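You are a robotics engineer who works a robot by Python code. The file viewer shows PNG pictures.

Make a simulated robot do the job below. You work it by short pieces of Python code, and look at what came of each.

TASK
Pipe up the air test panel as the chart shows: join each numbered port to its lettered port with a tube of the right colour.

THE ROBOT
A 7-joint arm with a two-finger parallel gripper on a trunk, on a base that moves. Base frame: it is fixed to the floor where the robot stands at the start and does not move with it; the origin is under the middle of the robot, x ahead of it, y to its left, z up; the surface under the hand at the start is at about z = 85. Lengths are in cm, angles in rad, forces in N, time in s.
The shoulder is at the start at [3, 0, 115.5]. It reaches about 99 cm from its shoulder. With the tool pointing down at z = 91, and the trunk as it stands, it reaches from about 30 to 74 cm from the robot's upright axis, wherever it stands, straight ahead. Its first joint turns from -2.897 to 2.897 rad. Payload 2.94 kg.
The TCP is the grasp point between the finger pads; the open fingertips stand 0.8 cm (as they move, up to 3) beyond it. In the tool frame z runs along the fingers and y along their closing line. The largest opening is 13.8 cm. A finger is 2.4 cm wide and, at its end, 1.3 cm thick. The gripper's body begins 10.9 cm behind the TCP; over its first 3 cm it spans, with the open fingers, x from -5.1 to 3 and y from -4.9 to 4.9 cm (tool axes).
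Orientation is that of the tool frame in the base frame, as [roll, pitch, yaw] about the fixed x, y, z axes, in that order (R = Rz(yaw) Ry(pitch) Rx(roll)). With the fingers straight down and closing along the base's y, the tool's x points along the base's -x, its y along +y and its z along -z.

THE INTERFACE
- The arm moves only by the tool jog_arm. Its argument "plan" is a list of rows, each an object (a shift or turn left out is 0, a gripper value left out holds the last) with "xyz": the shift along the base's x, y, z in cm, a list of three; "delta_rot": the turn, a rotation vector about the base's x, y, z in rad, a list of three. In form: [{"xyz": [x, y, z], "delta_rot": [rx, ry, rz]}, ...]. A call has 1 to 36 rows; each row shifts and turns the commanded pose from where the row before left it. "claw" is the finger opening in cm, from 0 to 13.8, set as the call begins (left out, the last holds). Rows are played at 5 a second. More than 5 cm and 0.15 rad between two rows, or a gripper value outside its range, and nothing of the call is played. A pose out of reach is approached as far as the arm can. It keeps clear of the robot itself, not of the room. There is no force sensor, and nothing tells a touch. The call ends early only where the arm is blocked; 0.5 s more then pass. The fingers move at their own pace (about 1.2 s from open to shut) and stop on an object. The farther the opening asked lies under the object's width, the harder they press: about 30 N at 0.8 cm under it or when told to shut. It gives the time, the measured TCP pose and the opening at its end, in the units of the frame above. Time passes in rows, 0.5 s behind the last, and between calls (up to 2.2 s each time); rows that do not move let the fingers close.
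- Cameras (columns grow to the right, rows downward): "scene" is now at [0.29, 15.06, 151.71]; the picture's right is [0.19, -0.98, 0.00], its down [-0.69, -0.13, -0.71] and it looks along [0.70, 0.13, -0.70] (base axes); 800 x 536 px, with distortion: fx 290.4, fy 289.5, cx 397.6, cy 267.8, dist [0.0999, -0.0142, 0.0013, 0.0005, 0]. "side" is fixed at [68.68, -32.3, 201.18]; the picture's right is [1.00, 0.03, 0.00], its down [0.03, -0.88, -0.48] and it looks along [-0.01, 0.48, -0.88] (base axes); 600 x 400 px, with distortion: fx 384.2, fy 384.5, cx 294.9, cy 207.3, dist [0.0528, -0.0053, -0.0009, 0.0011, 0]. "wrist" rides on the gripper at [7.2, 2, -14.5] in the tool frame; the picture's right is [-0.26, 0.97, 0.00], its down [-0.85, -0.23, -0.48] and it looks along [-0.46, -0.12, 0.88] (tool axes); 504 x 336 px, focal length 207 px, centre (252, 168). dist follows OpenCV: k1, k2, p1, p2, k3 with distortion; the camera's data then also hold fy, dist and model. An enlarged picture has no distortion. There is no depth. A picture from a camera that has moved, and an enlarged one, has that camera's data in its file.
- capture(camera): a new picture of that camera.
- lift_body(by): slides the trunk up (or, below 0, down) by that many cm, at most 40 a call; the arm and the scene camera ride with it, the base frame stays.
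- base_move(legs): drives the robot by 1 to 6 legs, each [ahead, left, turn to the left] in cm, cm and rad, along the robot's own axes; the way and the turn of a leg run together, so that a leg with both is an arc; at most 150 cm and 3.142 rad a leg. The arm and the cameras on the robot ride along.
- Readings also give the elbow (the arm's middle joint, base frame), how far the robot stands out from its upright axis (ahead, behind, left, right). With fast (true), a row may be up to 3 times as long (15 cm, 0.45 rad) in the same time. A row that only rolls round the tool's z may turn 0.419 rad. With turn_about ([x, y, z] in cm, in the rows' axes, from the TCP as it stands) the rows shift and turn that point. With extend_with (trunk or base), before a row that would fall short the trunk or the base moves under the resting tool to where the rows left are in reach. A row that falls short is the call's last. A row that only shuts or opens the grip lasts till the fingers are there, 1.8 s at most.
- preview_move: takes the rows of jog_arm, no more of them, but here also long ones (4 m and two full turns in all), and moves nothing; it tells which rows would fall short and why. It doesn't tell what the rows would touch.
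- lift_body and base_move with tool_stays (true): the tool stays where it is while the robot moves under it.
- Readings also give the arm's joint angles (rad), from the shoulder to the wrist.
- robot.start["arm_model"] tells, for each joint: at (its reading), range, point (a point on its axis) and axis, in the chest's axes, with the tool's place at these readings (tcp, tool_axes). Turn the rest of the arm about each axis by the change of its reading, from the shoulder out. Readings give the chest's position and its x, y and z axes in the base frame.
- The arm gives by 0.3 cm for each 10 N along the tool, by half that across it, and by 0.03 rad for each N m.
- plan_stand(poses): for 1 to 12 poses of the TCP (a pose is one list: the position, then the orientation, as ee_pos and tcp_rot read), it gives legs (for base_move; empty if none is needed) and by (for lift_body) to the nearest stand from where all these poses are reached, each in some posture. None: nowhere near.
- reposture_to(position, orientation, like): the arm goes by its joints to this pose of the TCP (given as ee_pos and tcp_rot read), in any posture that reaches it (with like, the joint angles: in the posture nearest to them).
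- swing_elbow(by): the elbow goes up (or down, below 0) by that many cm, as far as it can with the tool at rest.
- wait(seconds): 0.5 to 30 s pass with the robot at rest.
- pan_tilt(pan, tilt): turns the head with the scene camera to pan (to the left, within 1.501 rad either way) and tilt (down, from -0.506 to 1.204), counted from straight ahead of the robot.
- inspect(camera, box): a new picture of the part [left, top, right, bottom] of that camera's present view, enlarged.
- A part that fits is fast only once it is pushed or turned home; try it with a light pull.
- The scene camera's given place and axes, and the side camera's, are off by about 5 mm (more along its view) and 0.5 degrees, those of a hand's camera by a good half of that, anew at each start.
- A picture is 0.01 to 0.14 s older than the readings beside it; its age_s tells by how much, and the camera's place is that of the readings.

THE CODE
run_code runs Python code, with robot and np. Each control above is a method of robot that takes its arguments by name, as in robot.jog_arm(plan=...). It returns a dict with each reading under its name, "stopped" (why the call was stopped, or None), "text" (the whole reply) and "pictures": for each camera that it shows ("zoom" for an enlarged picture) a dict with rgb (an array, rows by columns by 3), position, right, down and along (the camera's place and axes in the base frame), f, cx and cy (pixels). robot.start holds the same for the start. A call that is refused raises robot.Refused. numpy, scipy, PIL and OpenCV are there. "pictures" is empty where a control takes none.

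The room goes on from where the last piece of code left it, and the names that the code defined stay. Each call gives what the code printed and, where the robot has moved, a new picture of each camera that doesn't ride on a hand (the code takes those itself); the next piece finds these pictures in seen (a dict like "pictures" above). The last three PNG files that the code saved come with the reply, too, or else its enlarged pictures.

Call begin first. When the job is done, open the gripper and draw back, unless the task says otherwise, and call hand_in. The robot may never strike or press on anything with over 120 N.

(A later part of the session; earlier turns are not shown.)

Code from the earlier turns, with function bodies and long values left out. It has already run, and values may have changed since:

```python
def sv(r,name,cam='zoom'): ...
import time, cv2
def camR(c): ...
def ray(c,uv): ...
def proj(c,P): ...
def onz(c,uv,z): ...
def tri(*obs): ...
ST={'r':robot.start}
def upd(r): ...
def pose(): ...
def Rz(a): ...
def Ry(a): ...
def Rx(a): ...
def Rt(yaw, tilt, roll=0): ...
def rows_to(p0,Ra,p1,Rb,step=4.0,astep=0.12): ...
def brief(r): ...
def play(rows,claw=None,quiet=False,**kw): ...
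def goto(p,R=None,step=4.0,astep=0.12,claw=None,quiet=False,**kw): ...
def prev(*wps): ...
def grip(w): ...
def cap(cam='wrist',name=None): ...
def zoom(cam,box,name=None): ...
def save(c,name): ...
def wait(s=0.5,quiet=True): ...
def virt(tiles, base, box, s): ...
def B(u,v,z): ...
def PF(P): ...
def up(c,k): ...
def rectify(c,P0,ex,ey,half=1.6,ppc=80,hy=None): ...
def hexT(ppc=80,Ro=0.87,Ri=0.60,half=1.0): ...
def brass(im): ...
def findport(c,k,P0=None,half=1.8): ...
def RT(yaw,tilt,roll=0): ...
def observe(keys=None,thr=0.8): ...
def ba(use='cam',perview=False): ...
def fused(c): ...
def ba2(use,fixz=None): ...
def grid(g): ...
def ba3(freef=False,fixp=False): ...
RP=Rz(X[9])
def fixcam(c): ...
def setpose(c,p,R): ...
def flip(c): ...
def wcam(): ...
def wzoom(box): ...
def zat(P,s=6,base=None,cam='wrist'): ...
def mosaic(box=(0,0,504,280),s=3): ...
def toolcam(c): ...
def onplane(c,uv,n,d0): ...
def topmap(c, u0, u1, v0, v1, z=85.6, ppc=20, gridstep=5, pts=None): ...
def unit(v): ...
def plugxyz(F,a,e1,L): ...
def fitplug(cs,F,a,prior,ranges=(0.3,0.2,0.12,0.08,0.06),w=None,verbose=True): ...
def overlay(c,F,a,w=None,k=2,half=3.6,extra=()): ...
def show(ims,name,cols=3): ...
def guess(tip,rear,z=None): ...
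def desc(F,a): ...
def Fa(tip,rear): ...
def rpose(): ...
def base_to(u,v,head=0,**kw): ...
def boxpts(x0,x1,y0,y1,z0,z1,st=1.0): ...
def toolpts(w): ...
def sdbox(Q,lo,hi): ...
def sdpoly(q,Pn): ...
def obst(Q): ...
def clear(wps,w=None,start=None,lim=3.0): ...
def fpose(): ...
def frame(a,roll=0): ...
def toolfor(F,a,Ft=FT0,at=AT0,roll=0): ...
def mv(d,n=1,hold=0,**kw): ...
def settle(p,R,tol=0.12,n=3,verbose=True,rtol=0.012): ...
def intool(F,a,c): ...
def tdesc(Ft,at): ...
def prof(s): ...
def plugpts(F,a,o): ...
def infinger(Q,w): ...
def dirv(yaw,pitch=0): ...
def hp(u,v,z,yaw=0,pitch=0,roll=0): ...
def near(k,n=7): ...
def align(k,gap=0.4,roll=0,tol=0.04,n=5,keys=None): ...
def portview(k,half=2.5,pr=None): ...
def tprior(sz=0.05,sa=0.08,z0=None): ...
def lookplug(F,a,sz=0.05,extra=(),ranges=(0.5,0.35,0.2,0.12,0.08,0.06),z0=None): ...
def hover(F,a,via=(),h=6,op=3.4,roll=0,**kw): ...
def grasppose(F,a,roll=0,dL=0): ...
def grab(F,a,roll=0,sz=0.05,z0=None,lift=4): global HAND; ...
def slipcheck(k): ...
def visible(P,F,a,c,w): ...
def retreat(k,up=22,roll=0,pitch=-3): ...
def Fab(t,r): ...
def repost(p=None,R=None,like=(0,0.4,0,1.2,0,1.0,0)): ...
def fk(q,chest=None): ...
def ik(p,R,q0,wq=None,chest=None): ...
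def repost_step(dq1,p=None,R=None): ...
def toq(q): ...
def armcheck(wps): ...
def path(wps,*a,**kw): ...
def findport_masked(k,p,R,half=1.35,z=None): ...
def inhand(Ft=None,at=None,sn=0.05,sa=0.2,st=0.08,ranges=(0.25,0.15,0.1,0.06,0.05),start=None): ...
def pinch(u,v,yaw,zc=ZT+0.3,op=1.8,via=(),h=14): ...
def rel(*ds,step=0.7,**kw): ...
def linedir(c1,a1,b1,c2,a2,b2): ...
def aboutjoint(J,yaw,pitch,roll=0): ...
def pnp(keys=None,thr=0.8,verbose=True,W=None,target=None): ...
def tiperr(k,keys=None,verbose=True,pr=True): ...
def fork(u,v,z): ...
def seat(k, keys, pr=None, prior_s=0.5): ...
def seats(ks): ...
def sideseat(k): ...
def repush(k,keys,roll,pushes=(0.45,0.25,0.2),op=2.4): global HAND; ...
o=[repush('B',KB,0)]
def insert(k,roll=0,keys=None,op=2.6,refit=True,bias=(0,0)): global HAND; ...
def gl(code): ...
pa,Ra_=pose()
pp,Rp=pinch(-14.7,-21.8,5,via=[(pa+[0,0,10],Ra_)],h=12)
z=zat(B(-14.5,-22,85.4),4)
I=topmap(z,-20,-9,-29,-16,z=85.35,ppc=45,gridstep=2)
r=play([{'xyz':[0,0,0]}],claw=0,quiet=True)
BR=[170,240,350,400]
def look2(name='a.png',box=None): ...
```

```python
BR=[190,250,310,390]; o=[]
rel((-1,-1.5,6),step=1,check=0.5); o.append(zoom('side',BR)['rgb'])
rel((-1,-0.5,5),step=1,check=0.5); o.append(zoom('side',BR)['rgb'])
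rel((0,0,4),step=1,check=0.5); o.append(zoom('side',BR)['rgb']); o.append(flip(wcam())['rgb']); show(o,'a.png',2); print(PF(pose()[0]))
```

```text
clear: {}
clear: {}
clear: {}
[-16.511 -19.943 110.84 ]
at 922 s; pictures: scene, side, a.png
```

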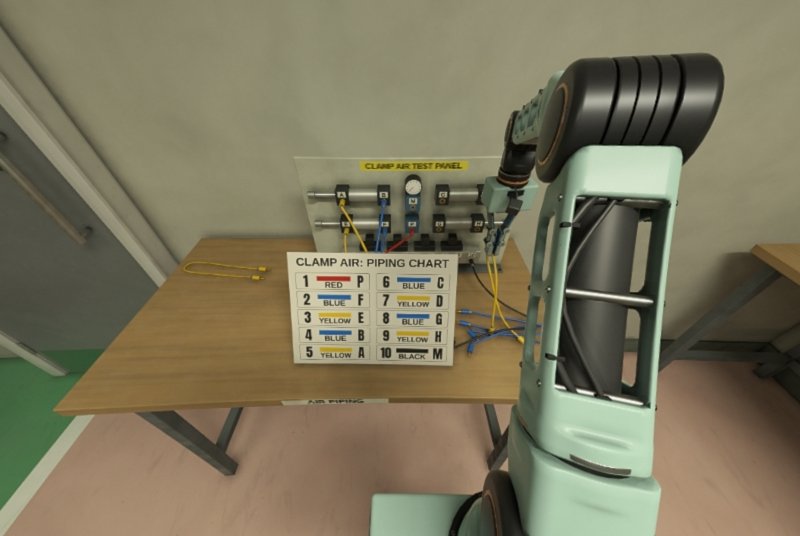

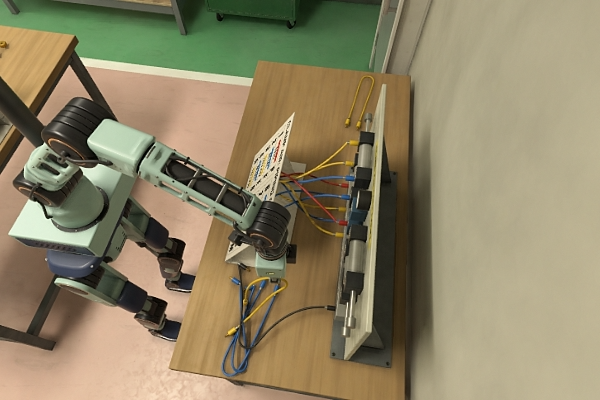

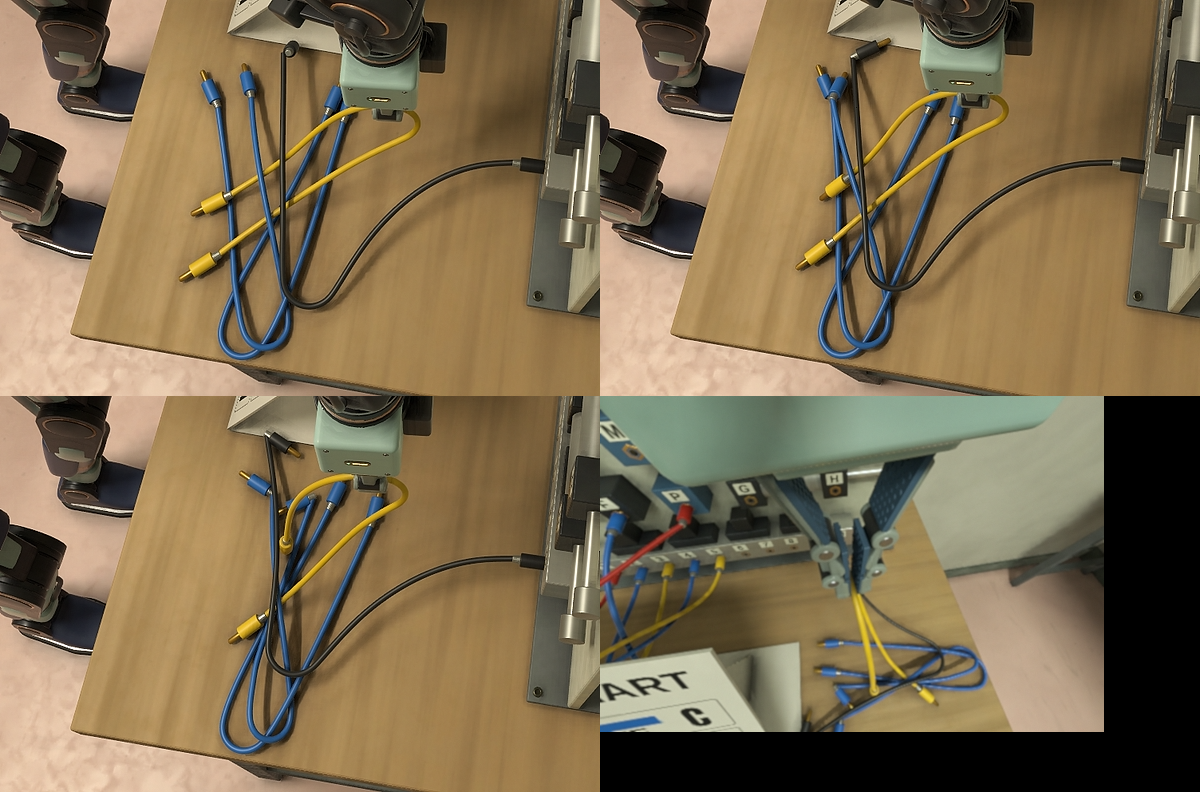

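```python
o=[]
rel((-4,-4,5),step=1,check=0.5); o.append(zoom('side',BR)['rgb'])
rel((-1,-2,4),step=0.8,check=0.5); o.append(zoom('side',BR)['rgb'])
rel((1,0,4),step=0.8,check=0.5); o.append(zoom('side',BR)['rgb']); o.append(flip(wcam())['rgb']); show(o,'a.png',2); print(PF(pose()[0]))
```

```text
clear: {}
clear: {}
clear: {}
[-20.447 -25.841 123.82 ]
at 928 s; pictures: scene, side, a.png
```

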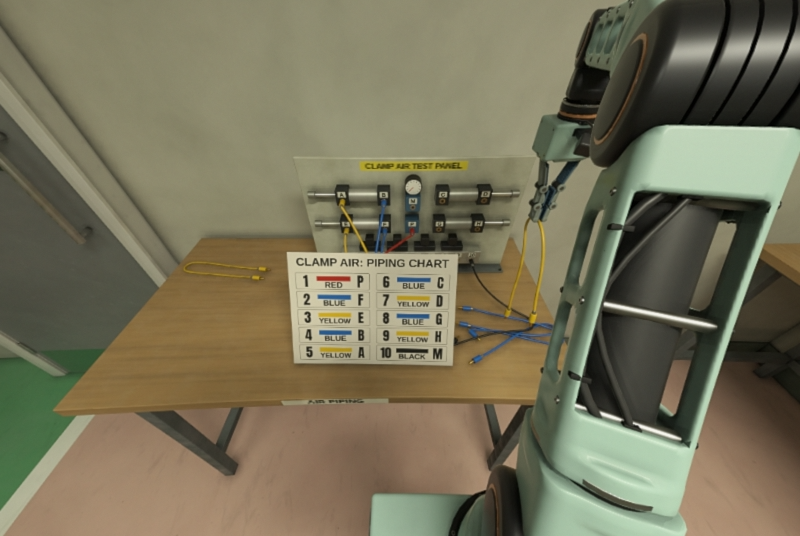

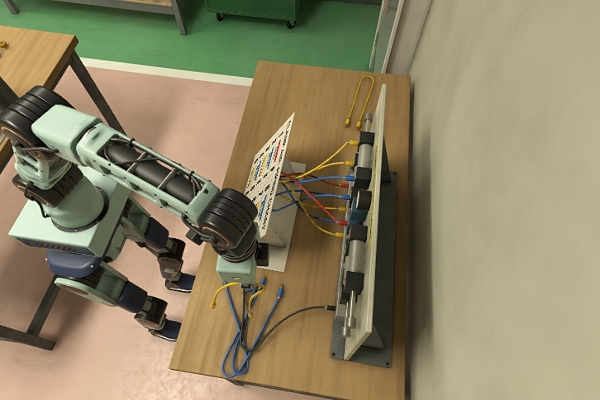

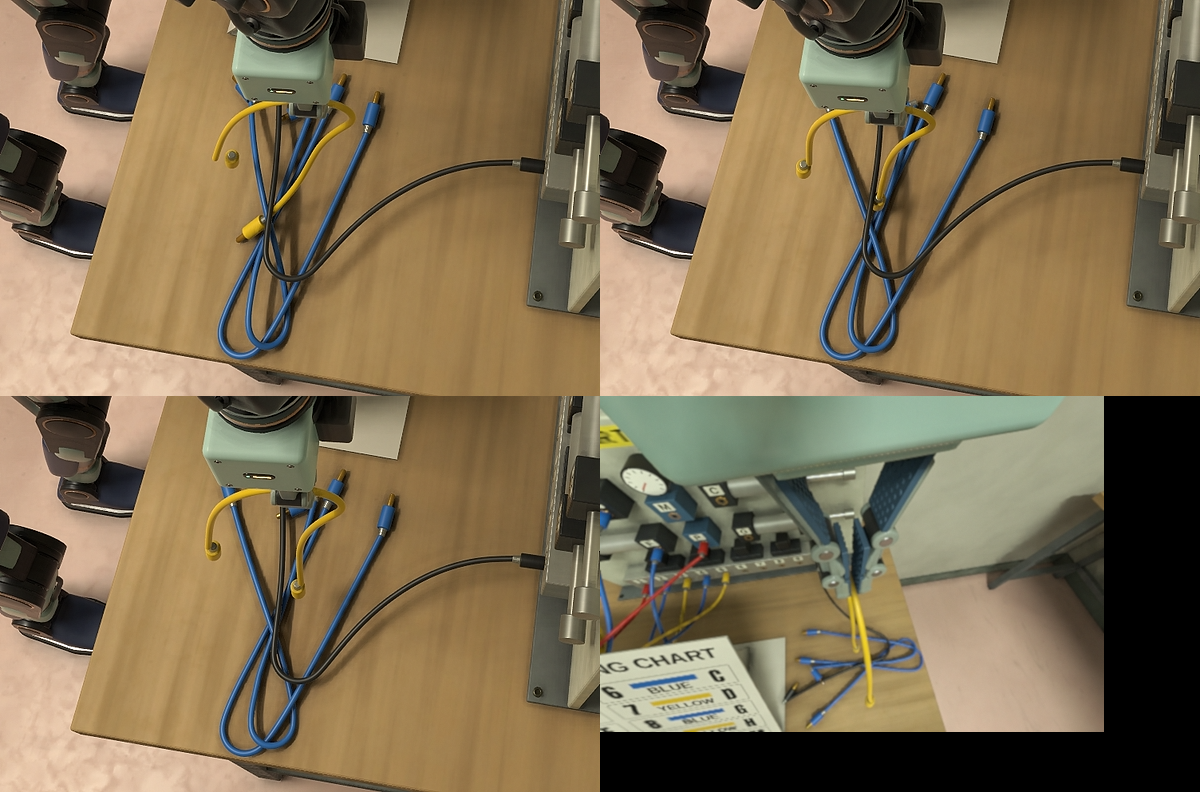

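```python
path([(B(-20,-22,148),RT(3,0))],step=2.5,quiet=True,check=0.5); wait(1)
z=zoom('scene',[400,80,700,380],'a.png')
print(ST['r']['joint angles'])
```

```text
clear: {}
Traceback (most recent call last):
  File "code125", line 1, in <module>
    path([(B(-20,-22,148),RT(3,0))],step=2.5,quiet=True,check=0.5); wait(1)
    ~~~~^^^^^^^^^^^^^^^^^^^^^^^^^^^^^^^^^^^^^^^^^^^^^^^^^^^^^^^^^^
  File "code63", line 17, in path
    return _path(wps,*a,**kw)
  File "code38", line 8, in path
    if 'every row is in reach' not in t: raise RuntimeError(t)
                                         ^^^^^^^^^^^^^^^^^^^^^
RuntimeError: would fall short: row 2 (row 2: joint 6 at its end (1 is at the shoulder); short by 8.1 cm and 0.0 rad; no clear posture reaches the last pose from here; it does with the base 20.0 cm ahead and 0.0 to the left; it does with the tool turned by [-0.035, -0.524, 0.0] rad about the base axes; with extend_with the robot looks for a place from which the rows are in reach)
at 930 s; pictures: scene, side
```

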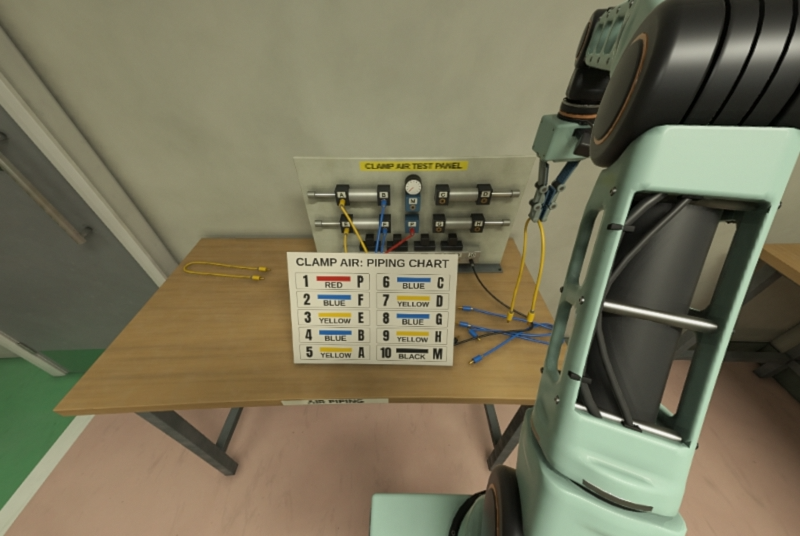

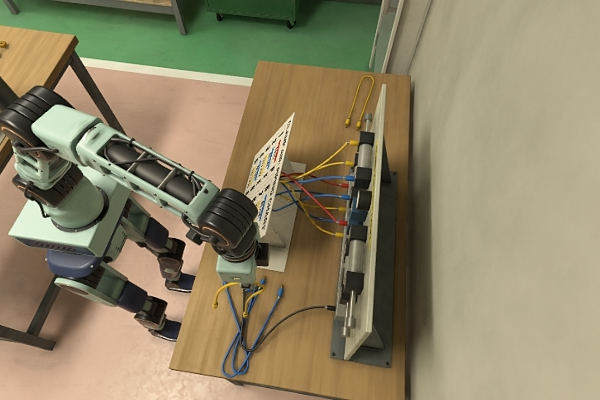

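```python
path([(B(-21,-23,135),RT(3,15)),(B(-21,-20,147),RT(3,33))],step=2.5,quiet=True,check=0.5); wait(1)
z=zoom('scene',[400,60,700,380]); show([z['rgb'],flip(wcam())['rgb']],'a.png')
print(ST['r']['joint angles'])
```

```text
arm: min q2 0.08 forearm-chart 9.0
Traceback (most recent call last):
  File "code126", line 1, in <module>
    path([(B(-21,-23,135),RT(3,15)),(B(-21,-20,147),RT(3,33))],step=2.5,quiet=True,check=0.5); wait(1)
    ~~~~^^^^^^^^^^^^^^^^^^^^^^^^^^^^^^^^^^^^^^^^^^^^^^^^^^^^^^^^^^^^^^^^^^^^^^^^^^^^^^^^^^^^^
  File "code63", line 15, in path
    if q2<kw.pop('q2min',0.12) or dm<0.3: raise RuntimeError('arm check')
                                          ^^^^^^^^^^^^^^^^^^^^^^^^^^^^^^^
RuntimeError: arm check
at 930 s; pictures: none, as the robot has not moved
```

```python
for u,zz,t in [(-16,149,33),(-14,150,35),(-16,149,28),(-12,151,38)]:
    print(u,zz,t,armcheck([(B(-18,-23,135),RT(3,15)),(B(u,-20,zz),RT(3,t))]), ik(B(u,-20,zz),RT(3,t),np.array(ST['r']['joint angles'])))
print([j['range'] for j in robot.start['arm_model']['joints']] if 'joints' in robot.start['arm_model'] else robot.start['arm_model'])
S=cap('side')
for px in [(55,347),(0,330),(75,37),(0,130)]:
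    print(px,[PF(onz(S,px,zz)).round(0) for zz in (0,85)])
```

```text
-16 149 33 (np.float64(0.2614390677994219), 9) (array([ 0.248,  0.262, -0.051,  0.947,  0.206,  1.389, -0.334]), np.float64(1.3412152807090736e-06))
-14 150 35 (np.float64(0.3149793890588312), 9) (array([ 0.244,  0.315, -0.051,  0.855,  0.216,  1.392, -0.323]), np.float64(3.1024120510568032e-06))
-16 149 28 (np.float64(0.3582025906286786), 9) (array([ 0.24 ,  0.364, -0.051,  0.758,  0.177,  1.555, -0.304]), np.float64(7.381388262694592e-06))
-12 151 38 (np.float64(0.35278028296547453), 9) (array([ 0.243,  0.353, -0.051,  0.794,  0.232,  1.365, -0.318]), np.float64(4.406412392137926e-06))
{'at': [-0.49148, 0.02007, -0.06074, 1.39469, 0.00122, 1.72683, 0.4311], 'range': [[-2.86234, 2.86234], [-1.46608, 2.05949], [-2.56563, 2.56563], [0.03491, 2.56563], [-2.86234, 2.86234], [-2.00713, 2.00713], [-3.00197, 3.00197]], 'point': [[3.0, 0.0, -14.0], [3.0, 0.0, 0.0], [3.19, 0.1, 10.8], [6.75, 1.77, 35.92], [16.31, 6.17, 41.04], [37.67, 16.0, 44.74], [37.67, 16.0, 37.74]], 'axis': [[0.0, 0.0, -1.0], [-0.472, 0.8816, 0.0], [0.0177, 0.0095, 0.9998], [-0.4177, 0.9086, -0.0012], [0.8975, 0.4128, 0.1554], [-0.4178, 0.9085, 0.0], [0.0001, 0.0, -1.0]], 'slides': [False, False, False, False, False, False, False], 'tcp': [37.68, 16.0, 17.54], 'tool_axes': [[-1.0, 0.0, -0.0001], [0.0, 1.0, 0.0], [0.0001, 0.0, -1.0]]}
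(55, 347) [array([-127.,  -35.,    0.]), array([-76., -41.,  85.])]
(0, 330) [array([-157.,  -31.,    0.]), array([-94., -39.,  85.])]
(75, 37) [array([-212.,  181.,    0.]), array([-125.,   84.,   85.])]
(0, 130) [array([-222.,   88.,    0.]), array([-131.,   30.,   85.])]
at 933 s; pictures: none, as the robot has not moved
```

```python
path([(B(-19,-23,135),RT(3,15)),(B(-16,-20,149),RT(3,31))],step=2.5,quiet=True,check=0.5); wait(1)
z=zoom('scene',[400,40,700,380]); show([z['rgb'],flip(wcam())['rgb']],'a.png')
print(ST['r']['joint angles'])
```

```text
clear: {}
[0.269, 0.293, -0.007, 0.894, 0.175, 1.442, -0.309]
at 939 s; pictures: scene, side, a.png
```

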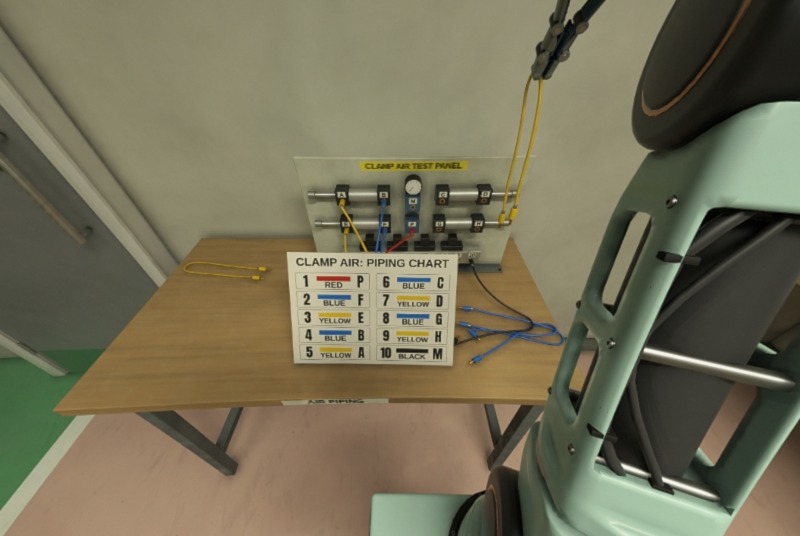

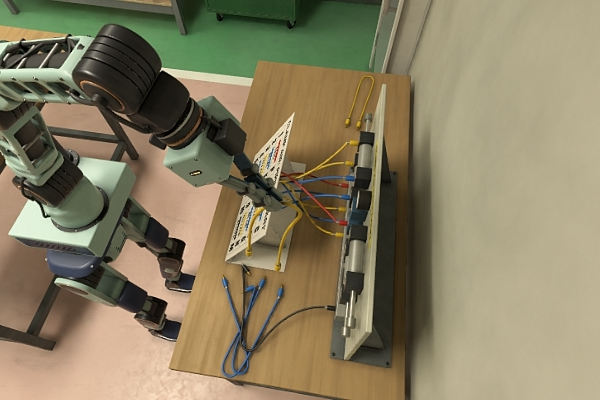

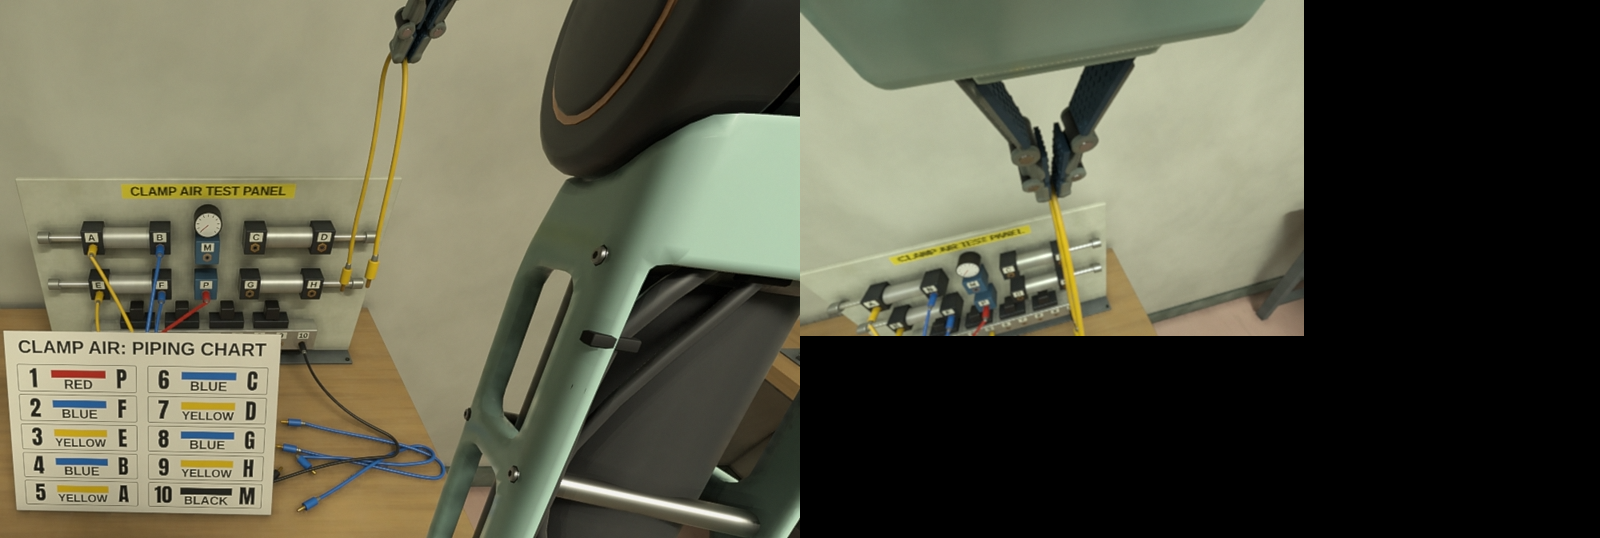

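```python
S=seen['side']; Cs=seen['scene']
try:
    for a_,b_ in [((501,226),(278,271)),((511,225),(248,257))]:
        P=tri([(Cs,a_),(S,b_)]); print(PF(P[0] if isinstance(P,tuple) else P), P)
except Exception as ex: print(ex)
```

```text
tuple indices must be integers or slices, not str
at 939 s; pictures: none, as the robot has not moved
```

```python
tz=[]
for a_,b_ in [((501,226),(278,271)),((511,225),(248,257))]:
    P,er=tri((Cs,a_),(S,b_)); print(PF(P), er); tz.append(P[2])
if min(tz)>115:
    base_to(-76,57); wait(1)
    z=zoom('scene',[250,40,700,380]); show([z['rgb'],flip(wcam())['rgb']],'a.png'); print(PF(pose()[0]))
```

```text
[-14.987 -20.593 116.426] [0.15, 0.15]
[-21.589 -19.945 121.217] [0.04, 0.04]
t 947.9 p [70.84, 63.18, 148.71] rot [3.138, 0.542, 3.074] g 0.47 q [0.269, 0.293, -0.007, 0.894, 0.175, 1.442, -0.309] el [28.07, 76.41, 155.66]  
base at [-76.25   56.796] 0.012942662294470608
[-16.061  45.597 148.67 ]
at 949 s; pictures: scene, side, a.png
```

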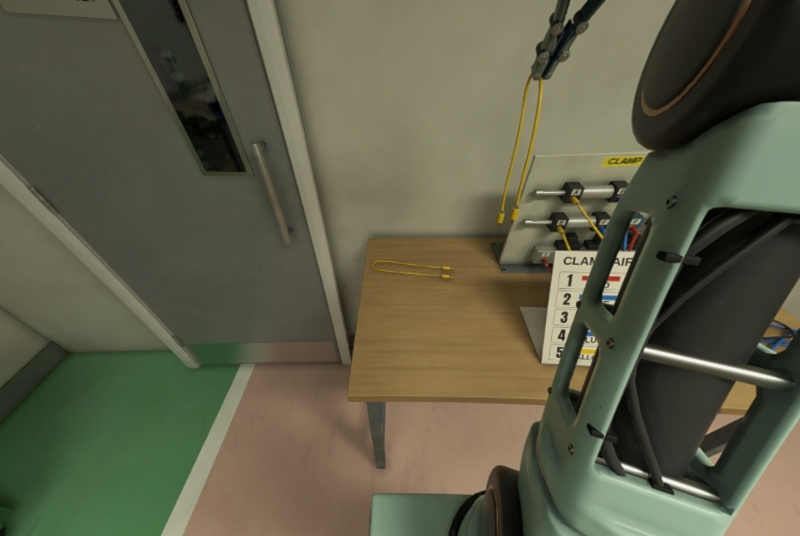

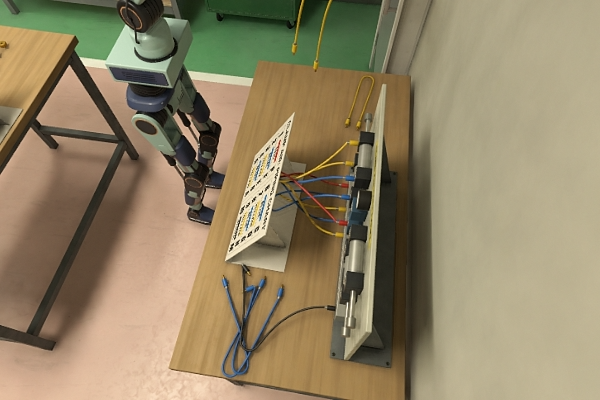

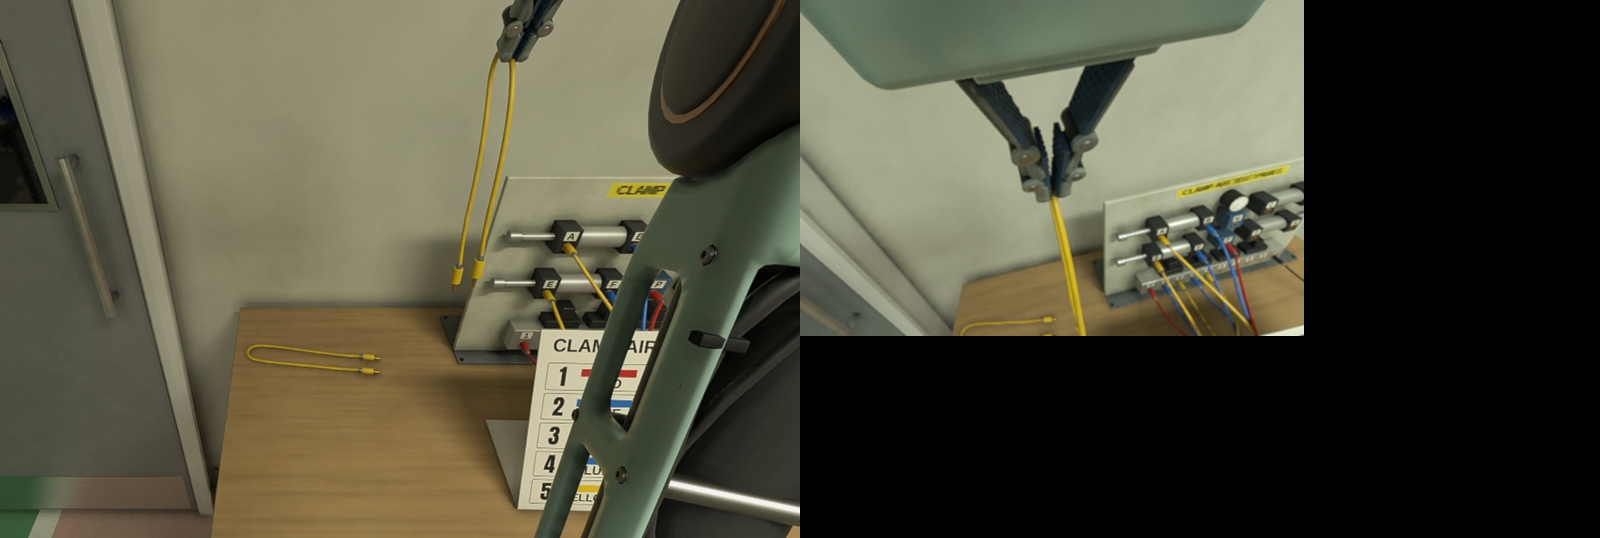

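```python
path([(B(-20,43,135),RT(10,18)),(B(-23,42,120.5),RT(15,5))],step=2.5,quiet=True,check=0.5); wait(1.5)
o=[zoom('scene',[300,150,600,420])['rgb']]
path([(B(-23,49,116.5),RT(20,3)),(B(-23,57,111),RT(30,0)),(B(-23,65,103),RT(45,0)),(B(-23.5,72,94),RT(65,0)),(B(-24,75,88.7),RT(80,0))],step=1.5,quiet=True,check=0.2); wait(2)
o+=[zoom('side',[230,50,380,170])['rgb'],flip(wcam())['rgb']]; show(o,'a.png')
```

```text
clear: {}
clear: {'tip-table': (0.66, 4)}
at 967 s; pictures: scene, side
```

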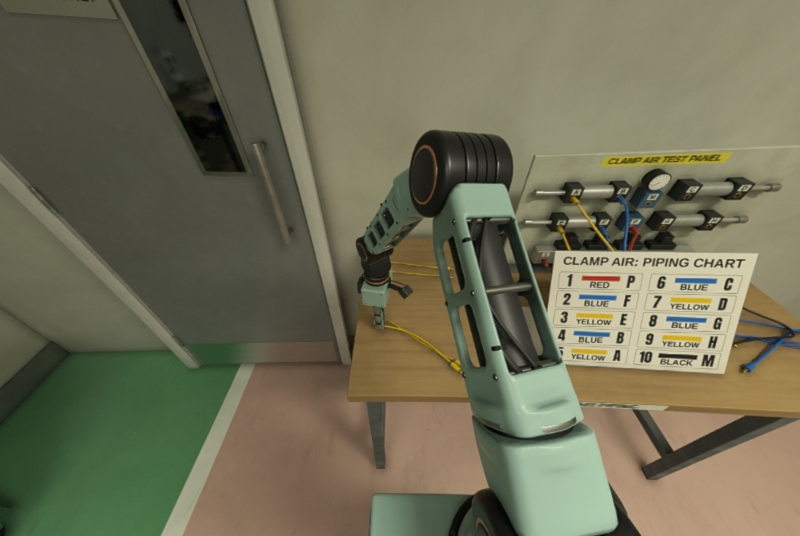

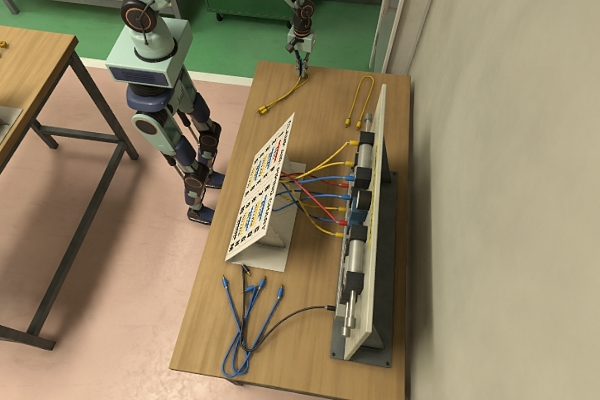

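```python
S=zoom('side',[230,50,380,150]); show([S['rgb'],flip(wcam())['rgb']],'b.png'); print(PF(pose()[0]))
```

```text
[-23.909  75.087  88.92 ]
at 967 s; pictures: b.png
```

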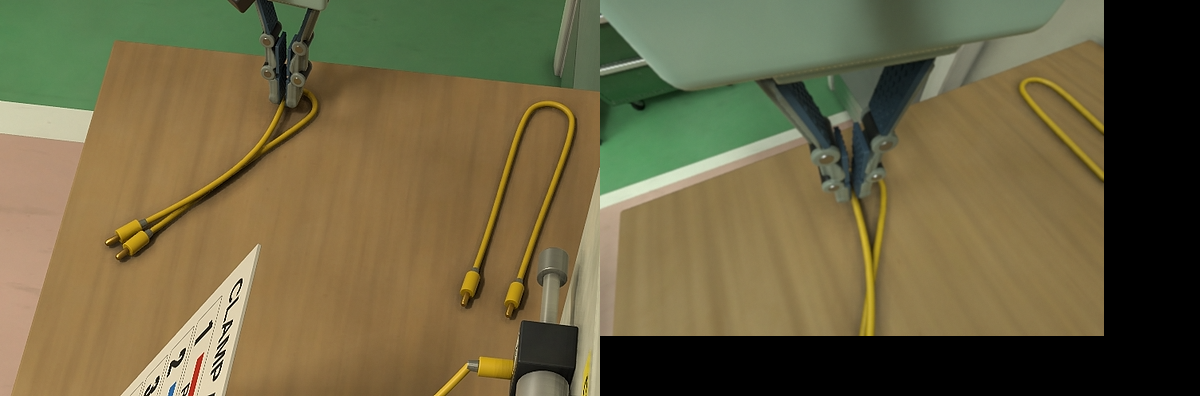

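```python
path([(B(-19,74,88.6),RT(45,0))],step=1.0,quiet=True,check=0.2); wait(1)
grip(2.2); rel((0,0,8),step=1.5,check=None)
path([(B(-22,55,122),RT(10,8)),(B(-20,45,130),RT(0,12))],quiet=True,check=0.5)
zoom('side',[230,50,380,150],'b.png')
base_to(-77,-10)
path([(B(-24,-26,118),RT(0,0)),(B(-26,-27,110),RT(0,0))],quiet=True,check=0.5,claw=13.8); wait(1)
M=mosaic((0,0,504,336),3); topmap(M,-42,-6,-46,-4,z=85.4,ppc=24).save('a.png')
```

```text
clear: {'tip-table': (0.56, 0)}
t 969.6 p [71.45, 91.77, 88.44] rot [3.14, -0.001, -2.477] g 2.16 q [-0.229, 0.963, 0.113, 1.471, -0.143, 0.716, -0.389] el [46.8, 85.28, 140.08]  
clear: {}
t 980.4 p [58.59, -3.72, 130.06] rot [-3.138, 0.209, 3.03] g 2.16 q [0.182, 0.307, -0.084, 1.328, 0.077, 1.306, -0.271] el [20.31, 10.16, 155.6]  
base at [-76.382 -10.912] 0.7741080369830469
clear: {}
at 983 s; pictures: scene, side, b.png, a.png
```

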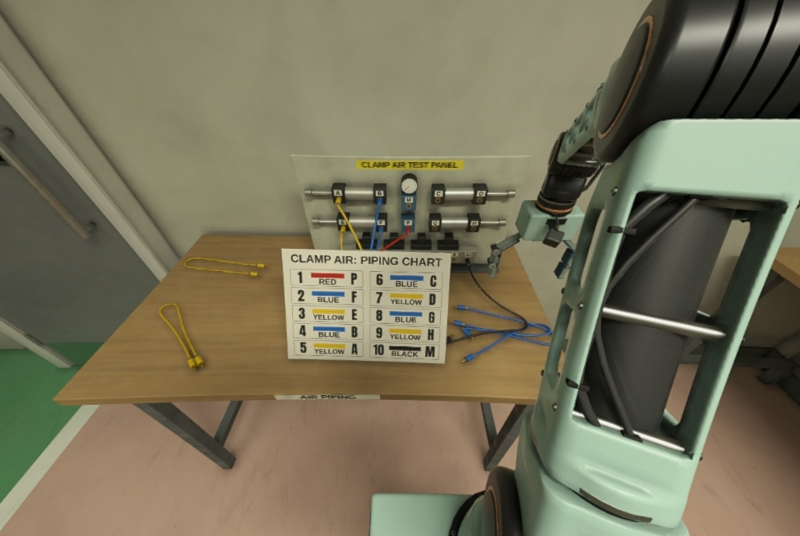

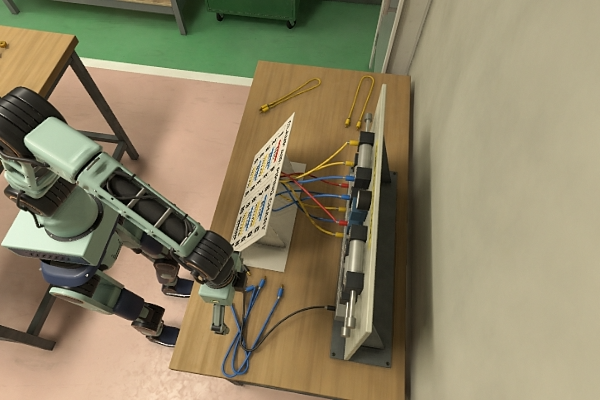

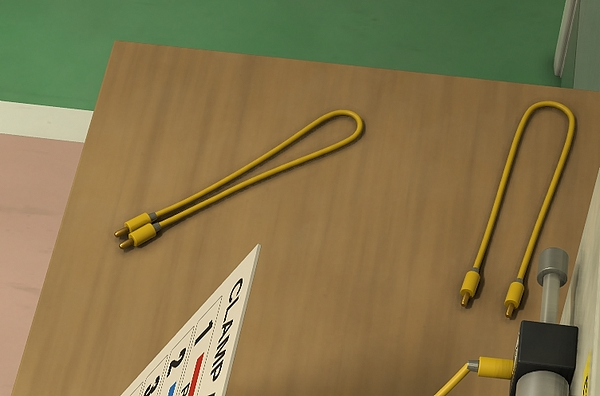

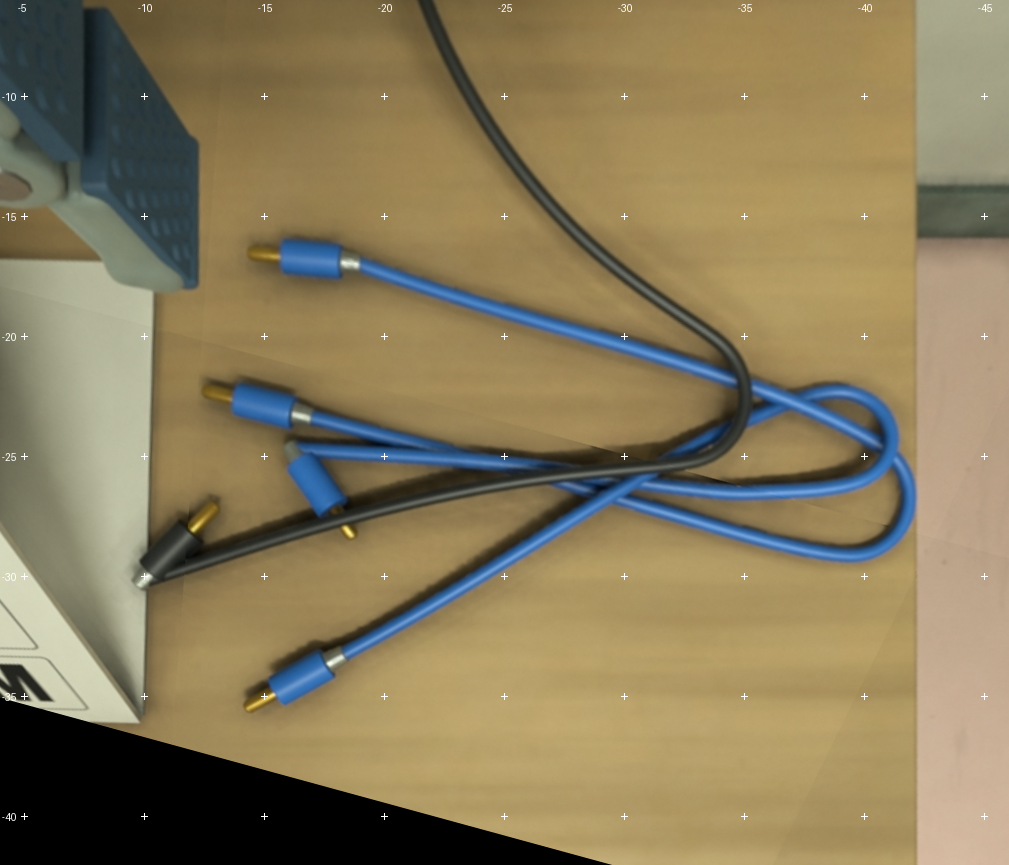

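```python
import datetime
pp,Rp=pinch(-29.1,-39.2,88,op=1.5,via=[(B(-28,-35,108),RT(45,0))],h=12)
z=zat(B(-28,-39,85.4),4); I=topmap(z,-34,-22,-44,-32,z=85.35,ppc=40,gridstep=2); show([np.array(I),z['rgb']],'a.png'); print(PF(fpose()[0]),ST['r']['joint angles'])
```

```text
clear: {}
[-29.131 -39.237  90.58 ] [0.696, 0.85, 0.157, 1.648, -0.19, 0.668, -1.963]
at 989 s; pictures: scene, side, a.png
```

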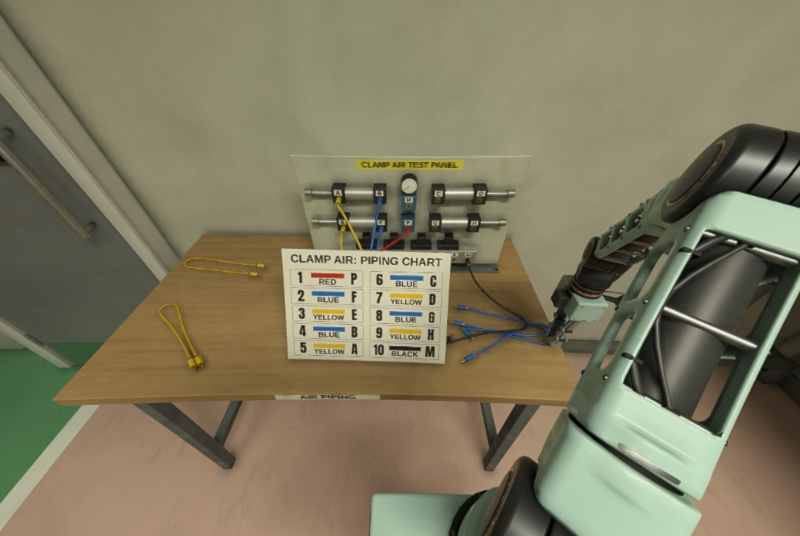

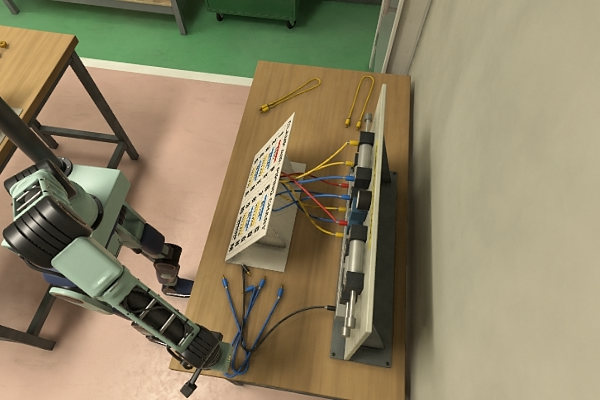

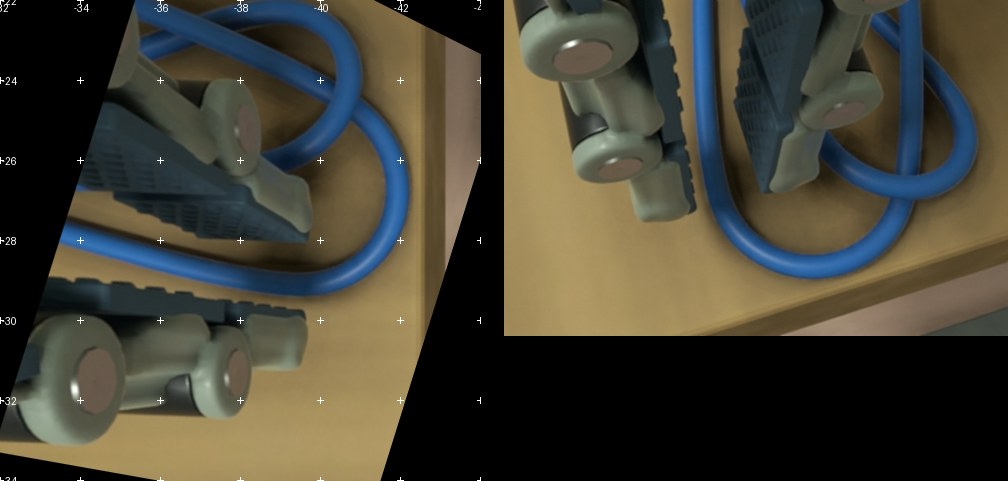

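```python
path([(pp+[0,0,0.1],Rp)],step=0.7,quiet=True,check=None); settle(pp,Rp,tol=0.1,verbose=False)
r=play([{'xyz':[0,0,0]}],claw=0,quiet=True); print(r['grip_width'])
o=[]
for w in [[(-29,-38.5,93),(-28,-36,100)],[(-26.5,-33,106)],[(-25,-29.5,111)]]:
    path([(B(*x),Rp) for x in w],step=1.0,quiet=True,check=None); o.append(zoom('scene',[430,230,610,380])['rgb'][::4,::4] if False else cv2.resize(zoom('scene',[430,240,610,380])['rgb'],(600,402),interpolation=cv2.INTER_AREA))
o.append(flip(wcam())['rgb']); show(o,'a.png',2)
```

```text
0.01
at 998 s; pictures: scene, side, a.png
```

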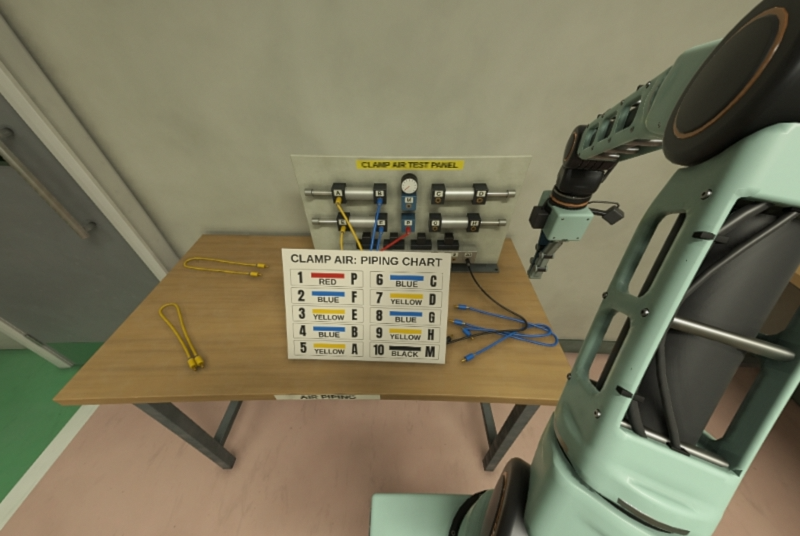

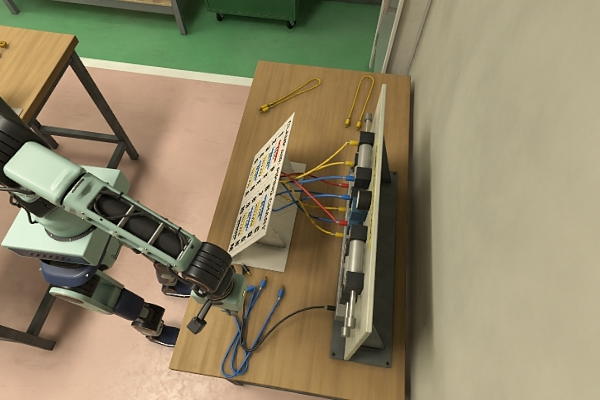

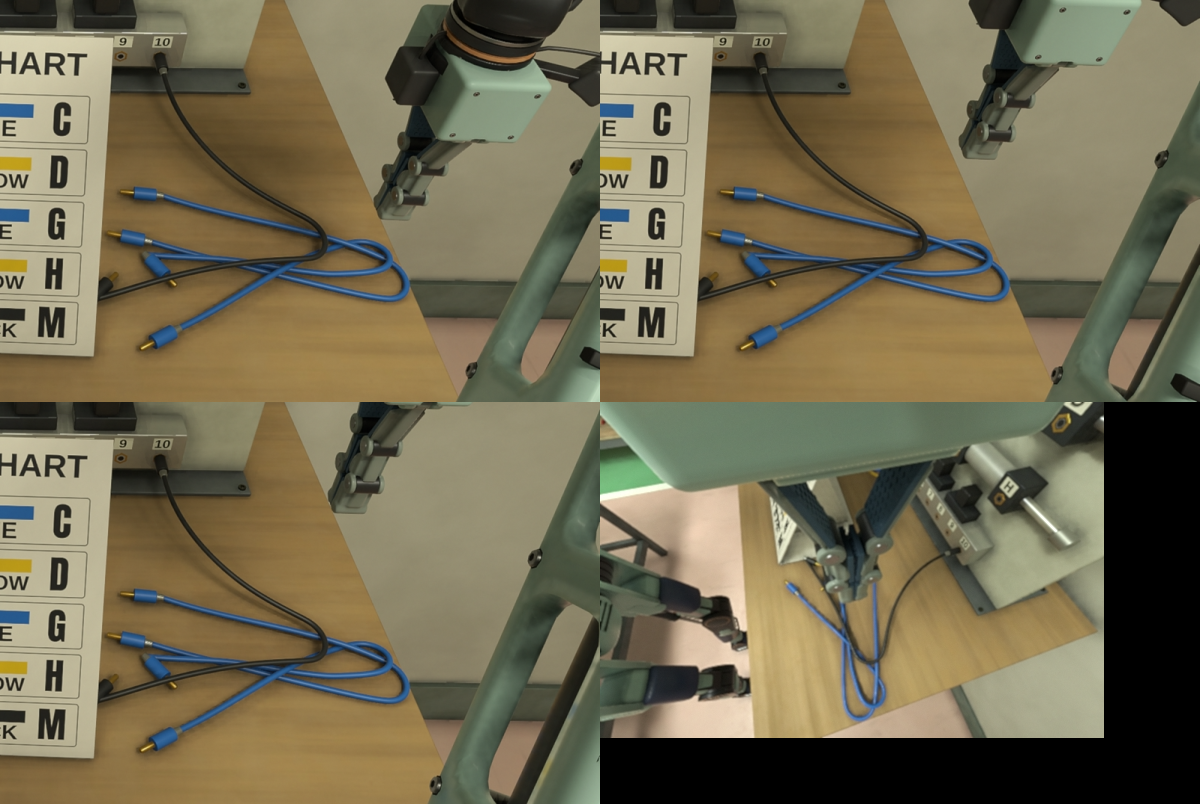

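```python
pp,Rp=pinch(-29.3,-39.5,90,op=1.5,h=10)
path([(pp+[0,0,0.1],Rp)],step=0.7,quiet=True,check=None); print(PF(fpose()[0])); settle(pp,Rp,tol=0.1)
z=zat(B(-29,-39.5,85.4),6); I=topmap(z,-33,-24,-44,-35,z=85.35,ppc=50,gridstep=2); s=zat(B(-29,-39.5,86),12,cam='side'); show([np.array(I),z['rgb'],s['rgb']],'a.png'); print(PF(fpose()[0]),ST['r']['grip_width'])
```

```text
clear: {}
[-29.304 -39.385  88.212]
 err [ 0.   -0.12 -0.07] [ 2.  1. -2.]; err [-0.03 -0.24  0.04] [ 1.  2. -2.]; err [ 0.06  0.14 -0.01] [ 2.  1. -2.]; err [-0.11 -0.05  0.  ] [ 1.  1. -2.];
[-29.187 -39.446  88.137] 1.47
at 1005 s; pictures: scene, side, a.png
```

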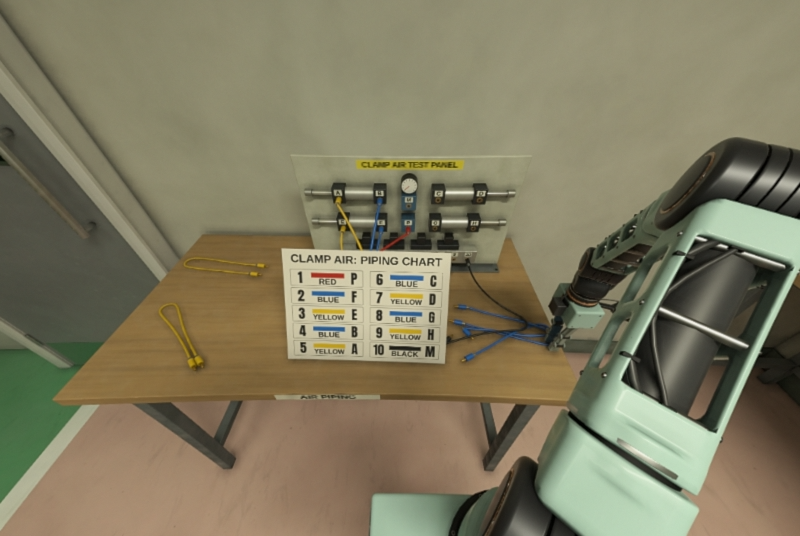

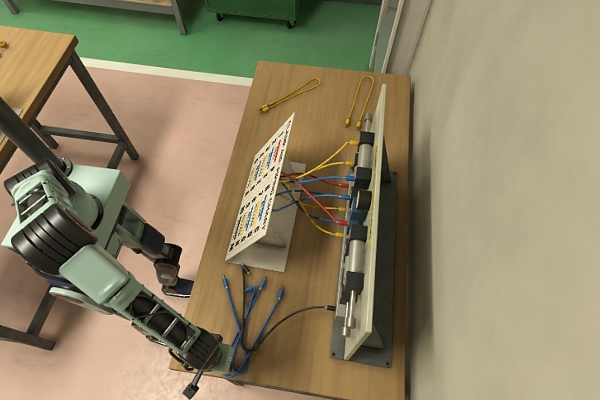

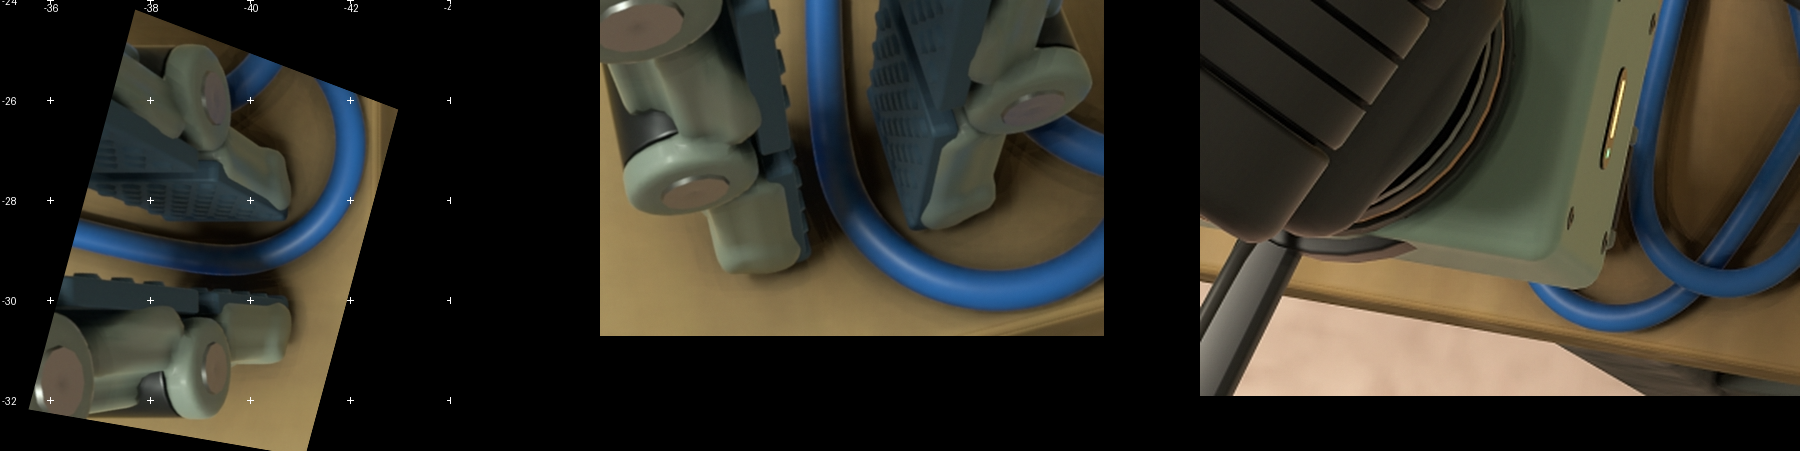

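```python
mv((0,0,-0.27),1,1); print(PF(fpose()[0]))
r=play([{'xyz':[0,0,0]}],claw=0,quiet=True); print(r['grip_width'],PF(fpose()[0]))
def sc(box=[430,240,610,380]): return cv2.resize(zoom('scene',box)['rgb'],(600,402),interpolation=cv2.INTER_AREA)
o=[]
if r['grip_width']>0.3:
    for w in [[(-29,-38.5,93),(-28,-36,100)],[(-26.5,-33,106)],[(-25,-29.5,111)]]:
        r=path([(B(*x),Rp) for x in w],step=1.0,quiet=True,check=None); o.append(sc()); print(r['grip_width'])
        if r['grip_width']<0.3: break
o.append(flip(wcam())['rgb']); show(o,'a.png',2)
```

```text
[-29.183 -39.399  87.86 ]
0.4 [-29.253 -39.453  87.965]
0.36
0.36
0.36
at 1014 s; pictures: scene, side, a.png
```

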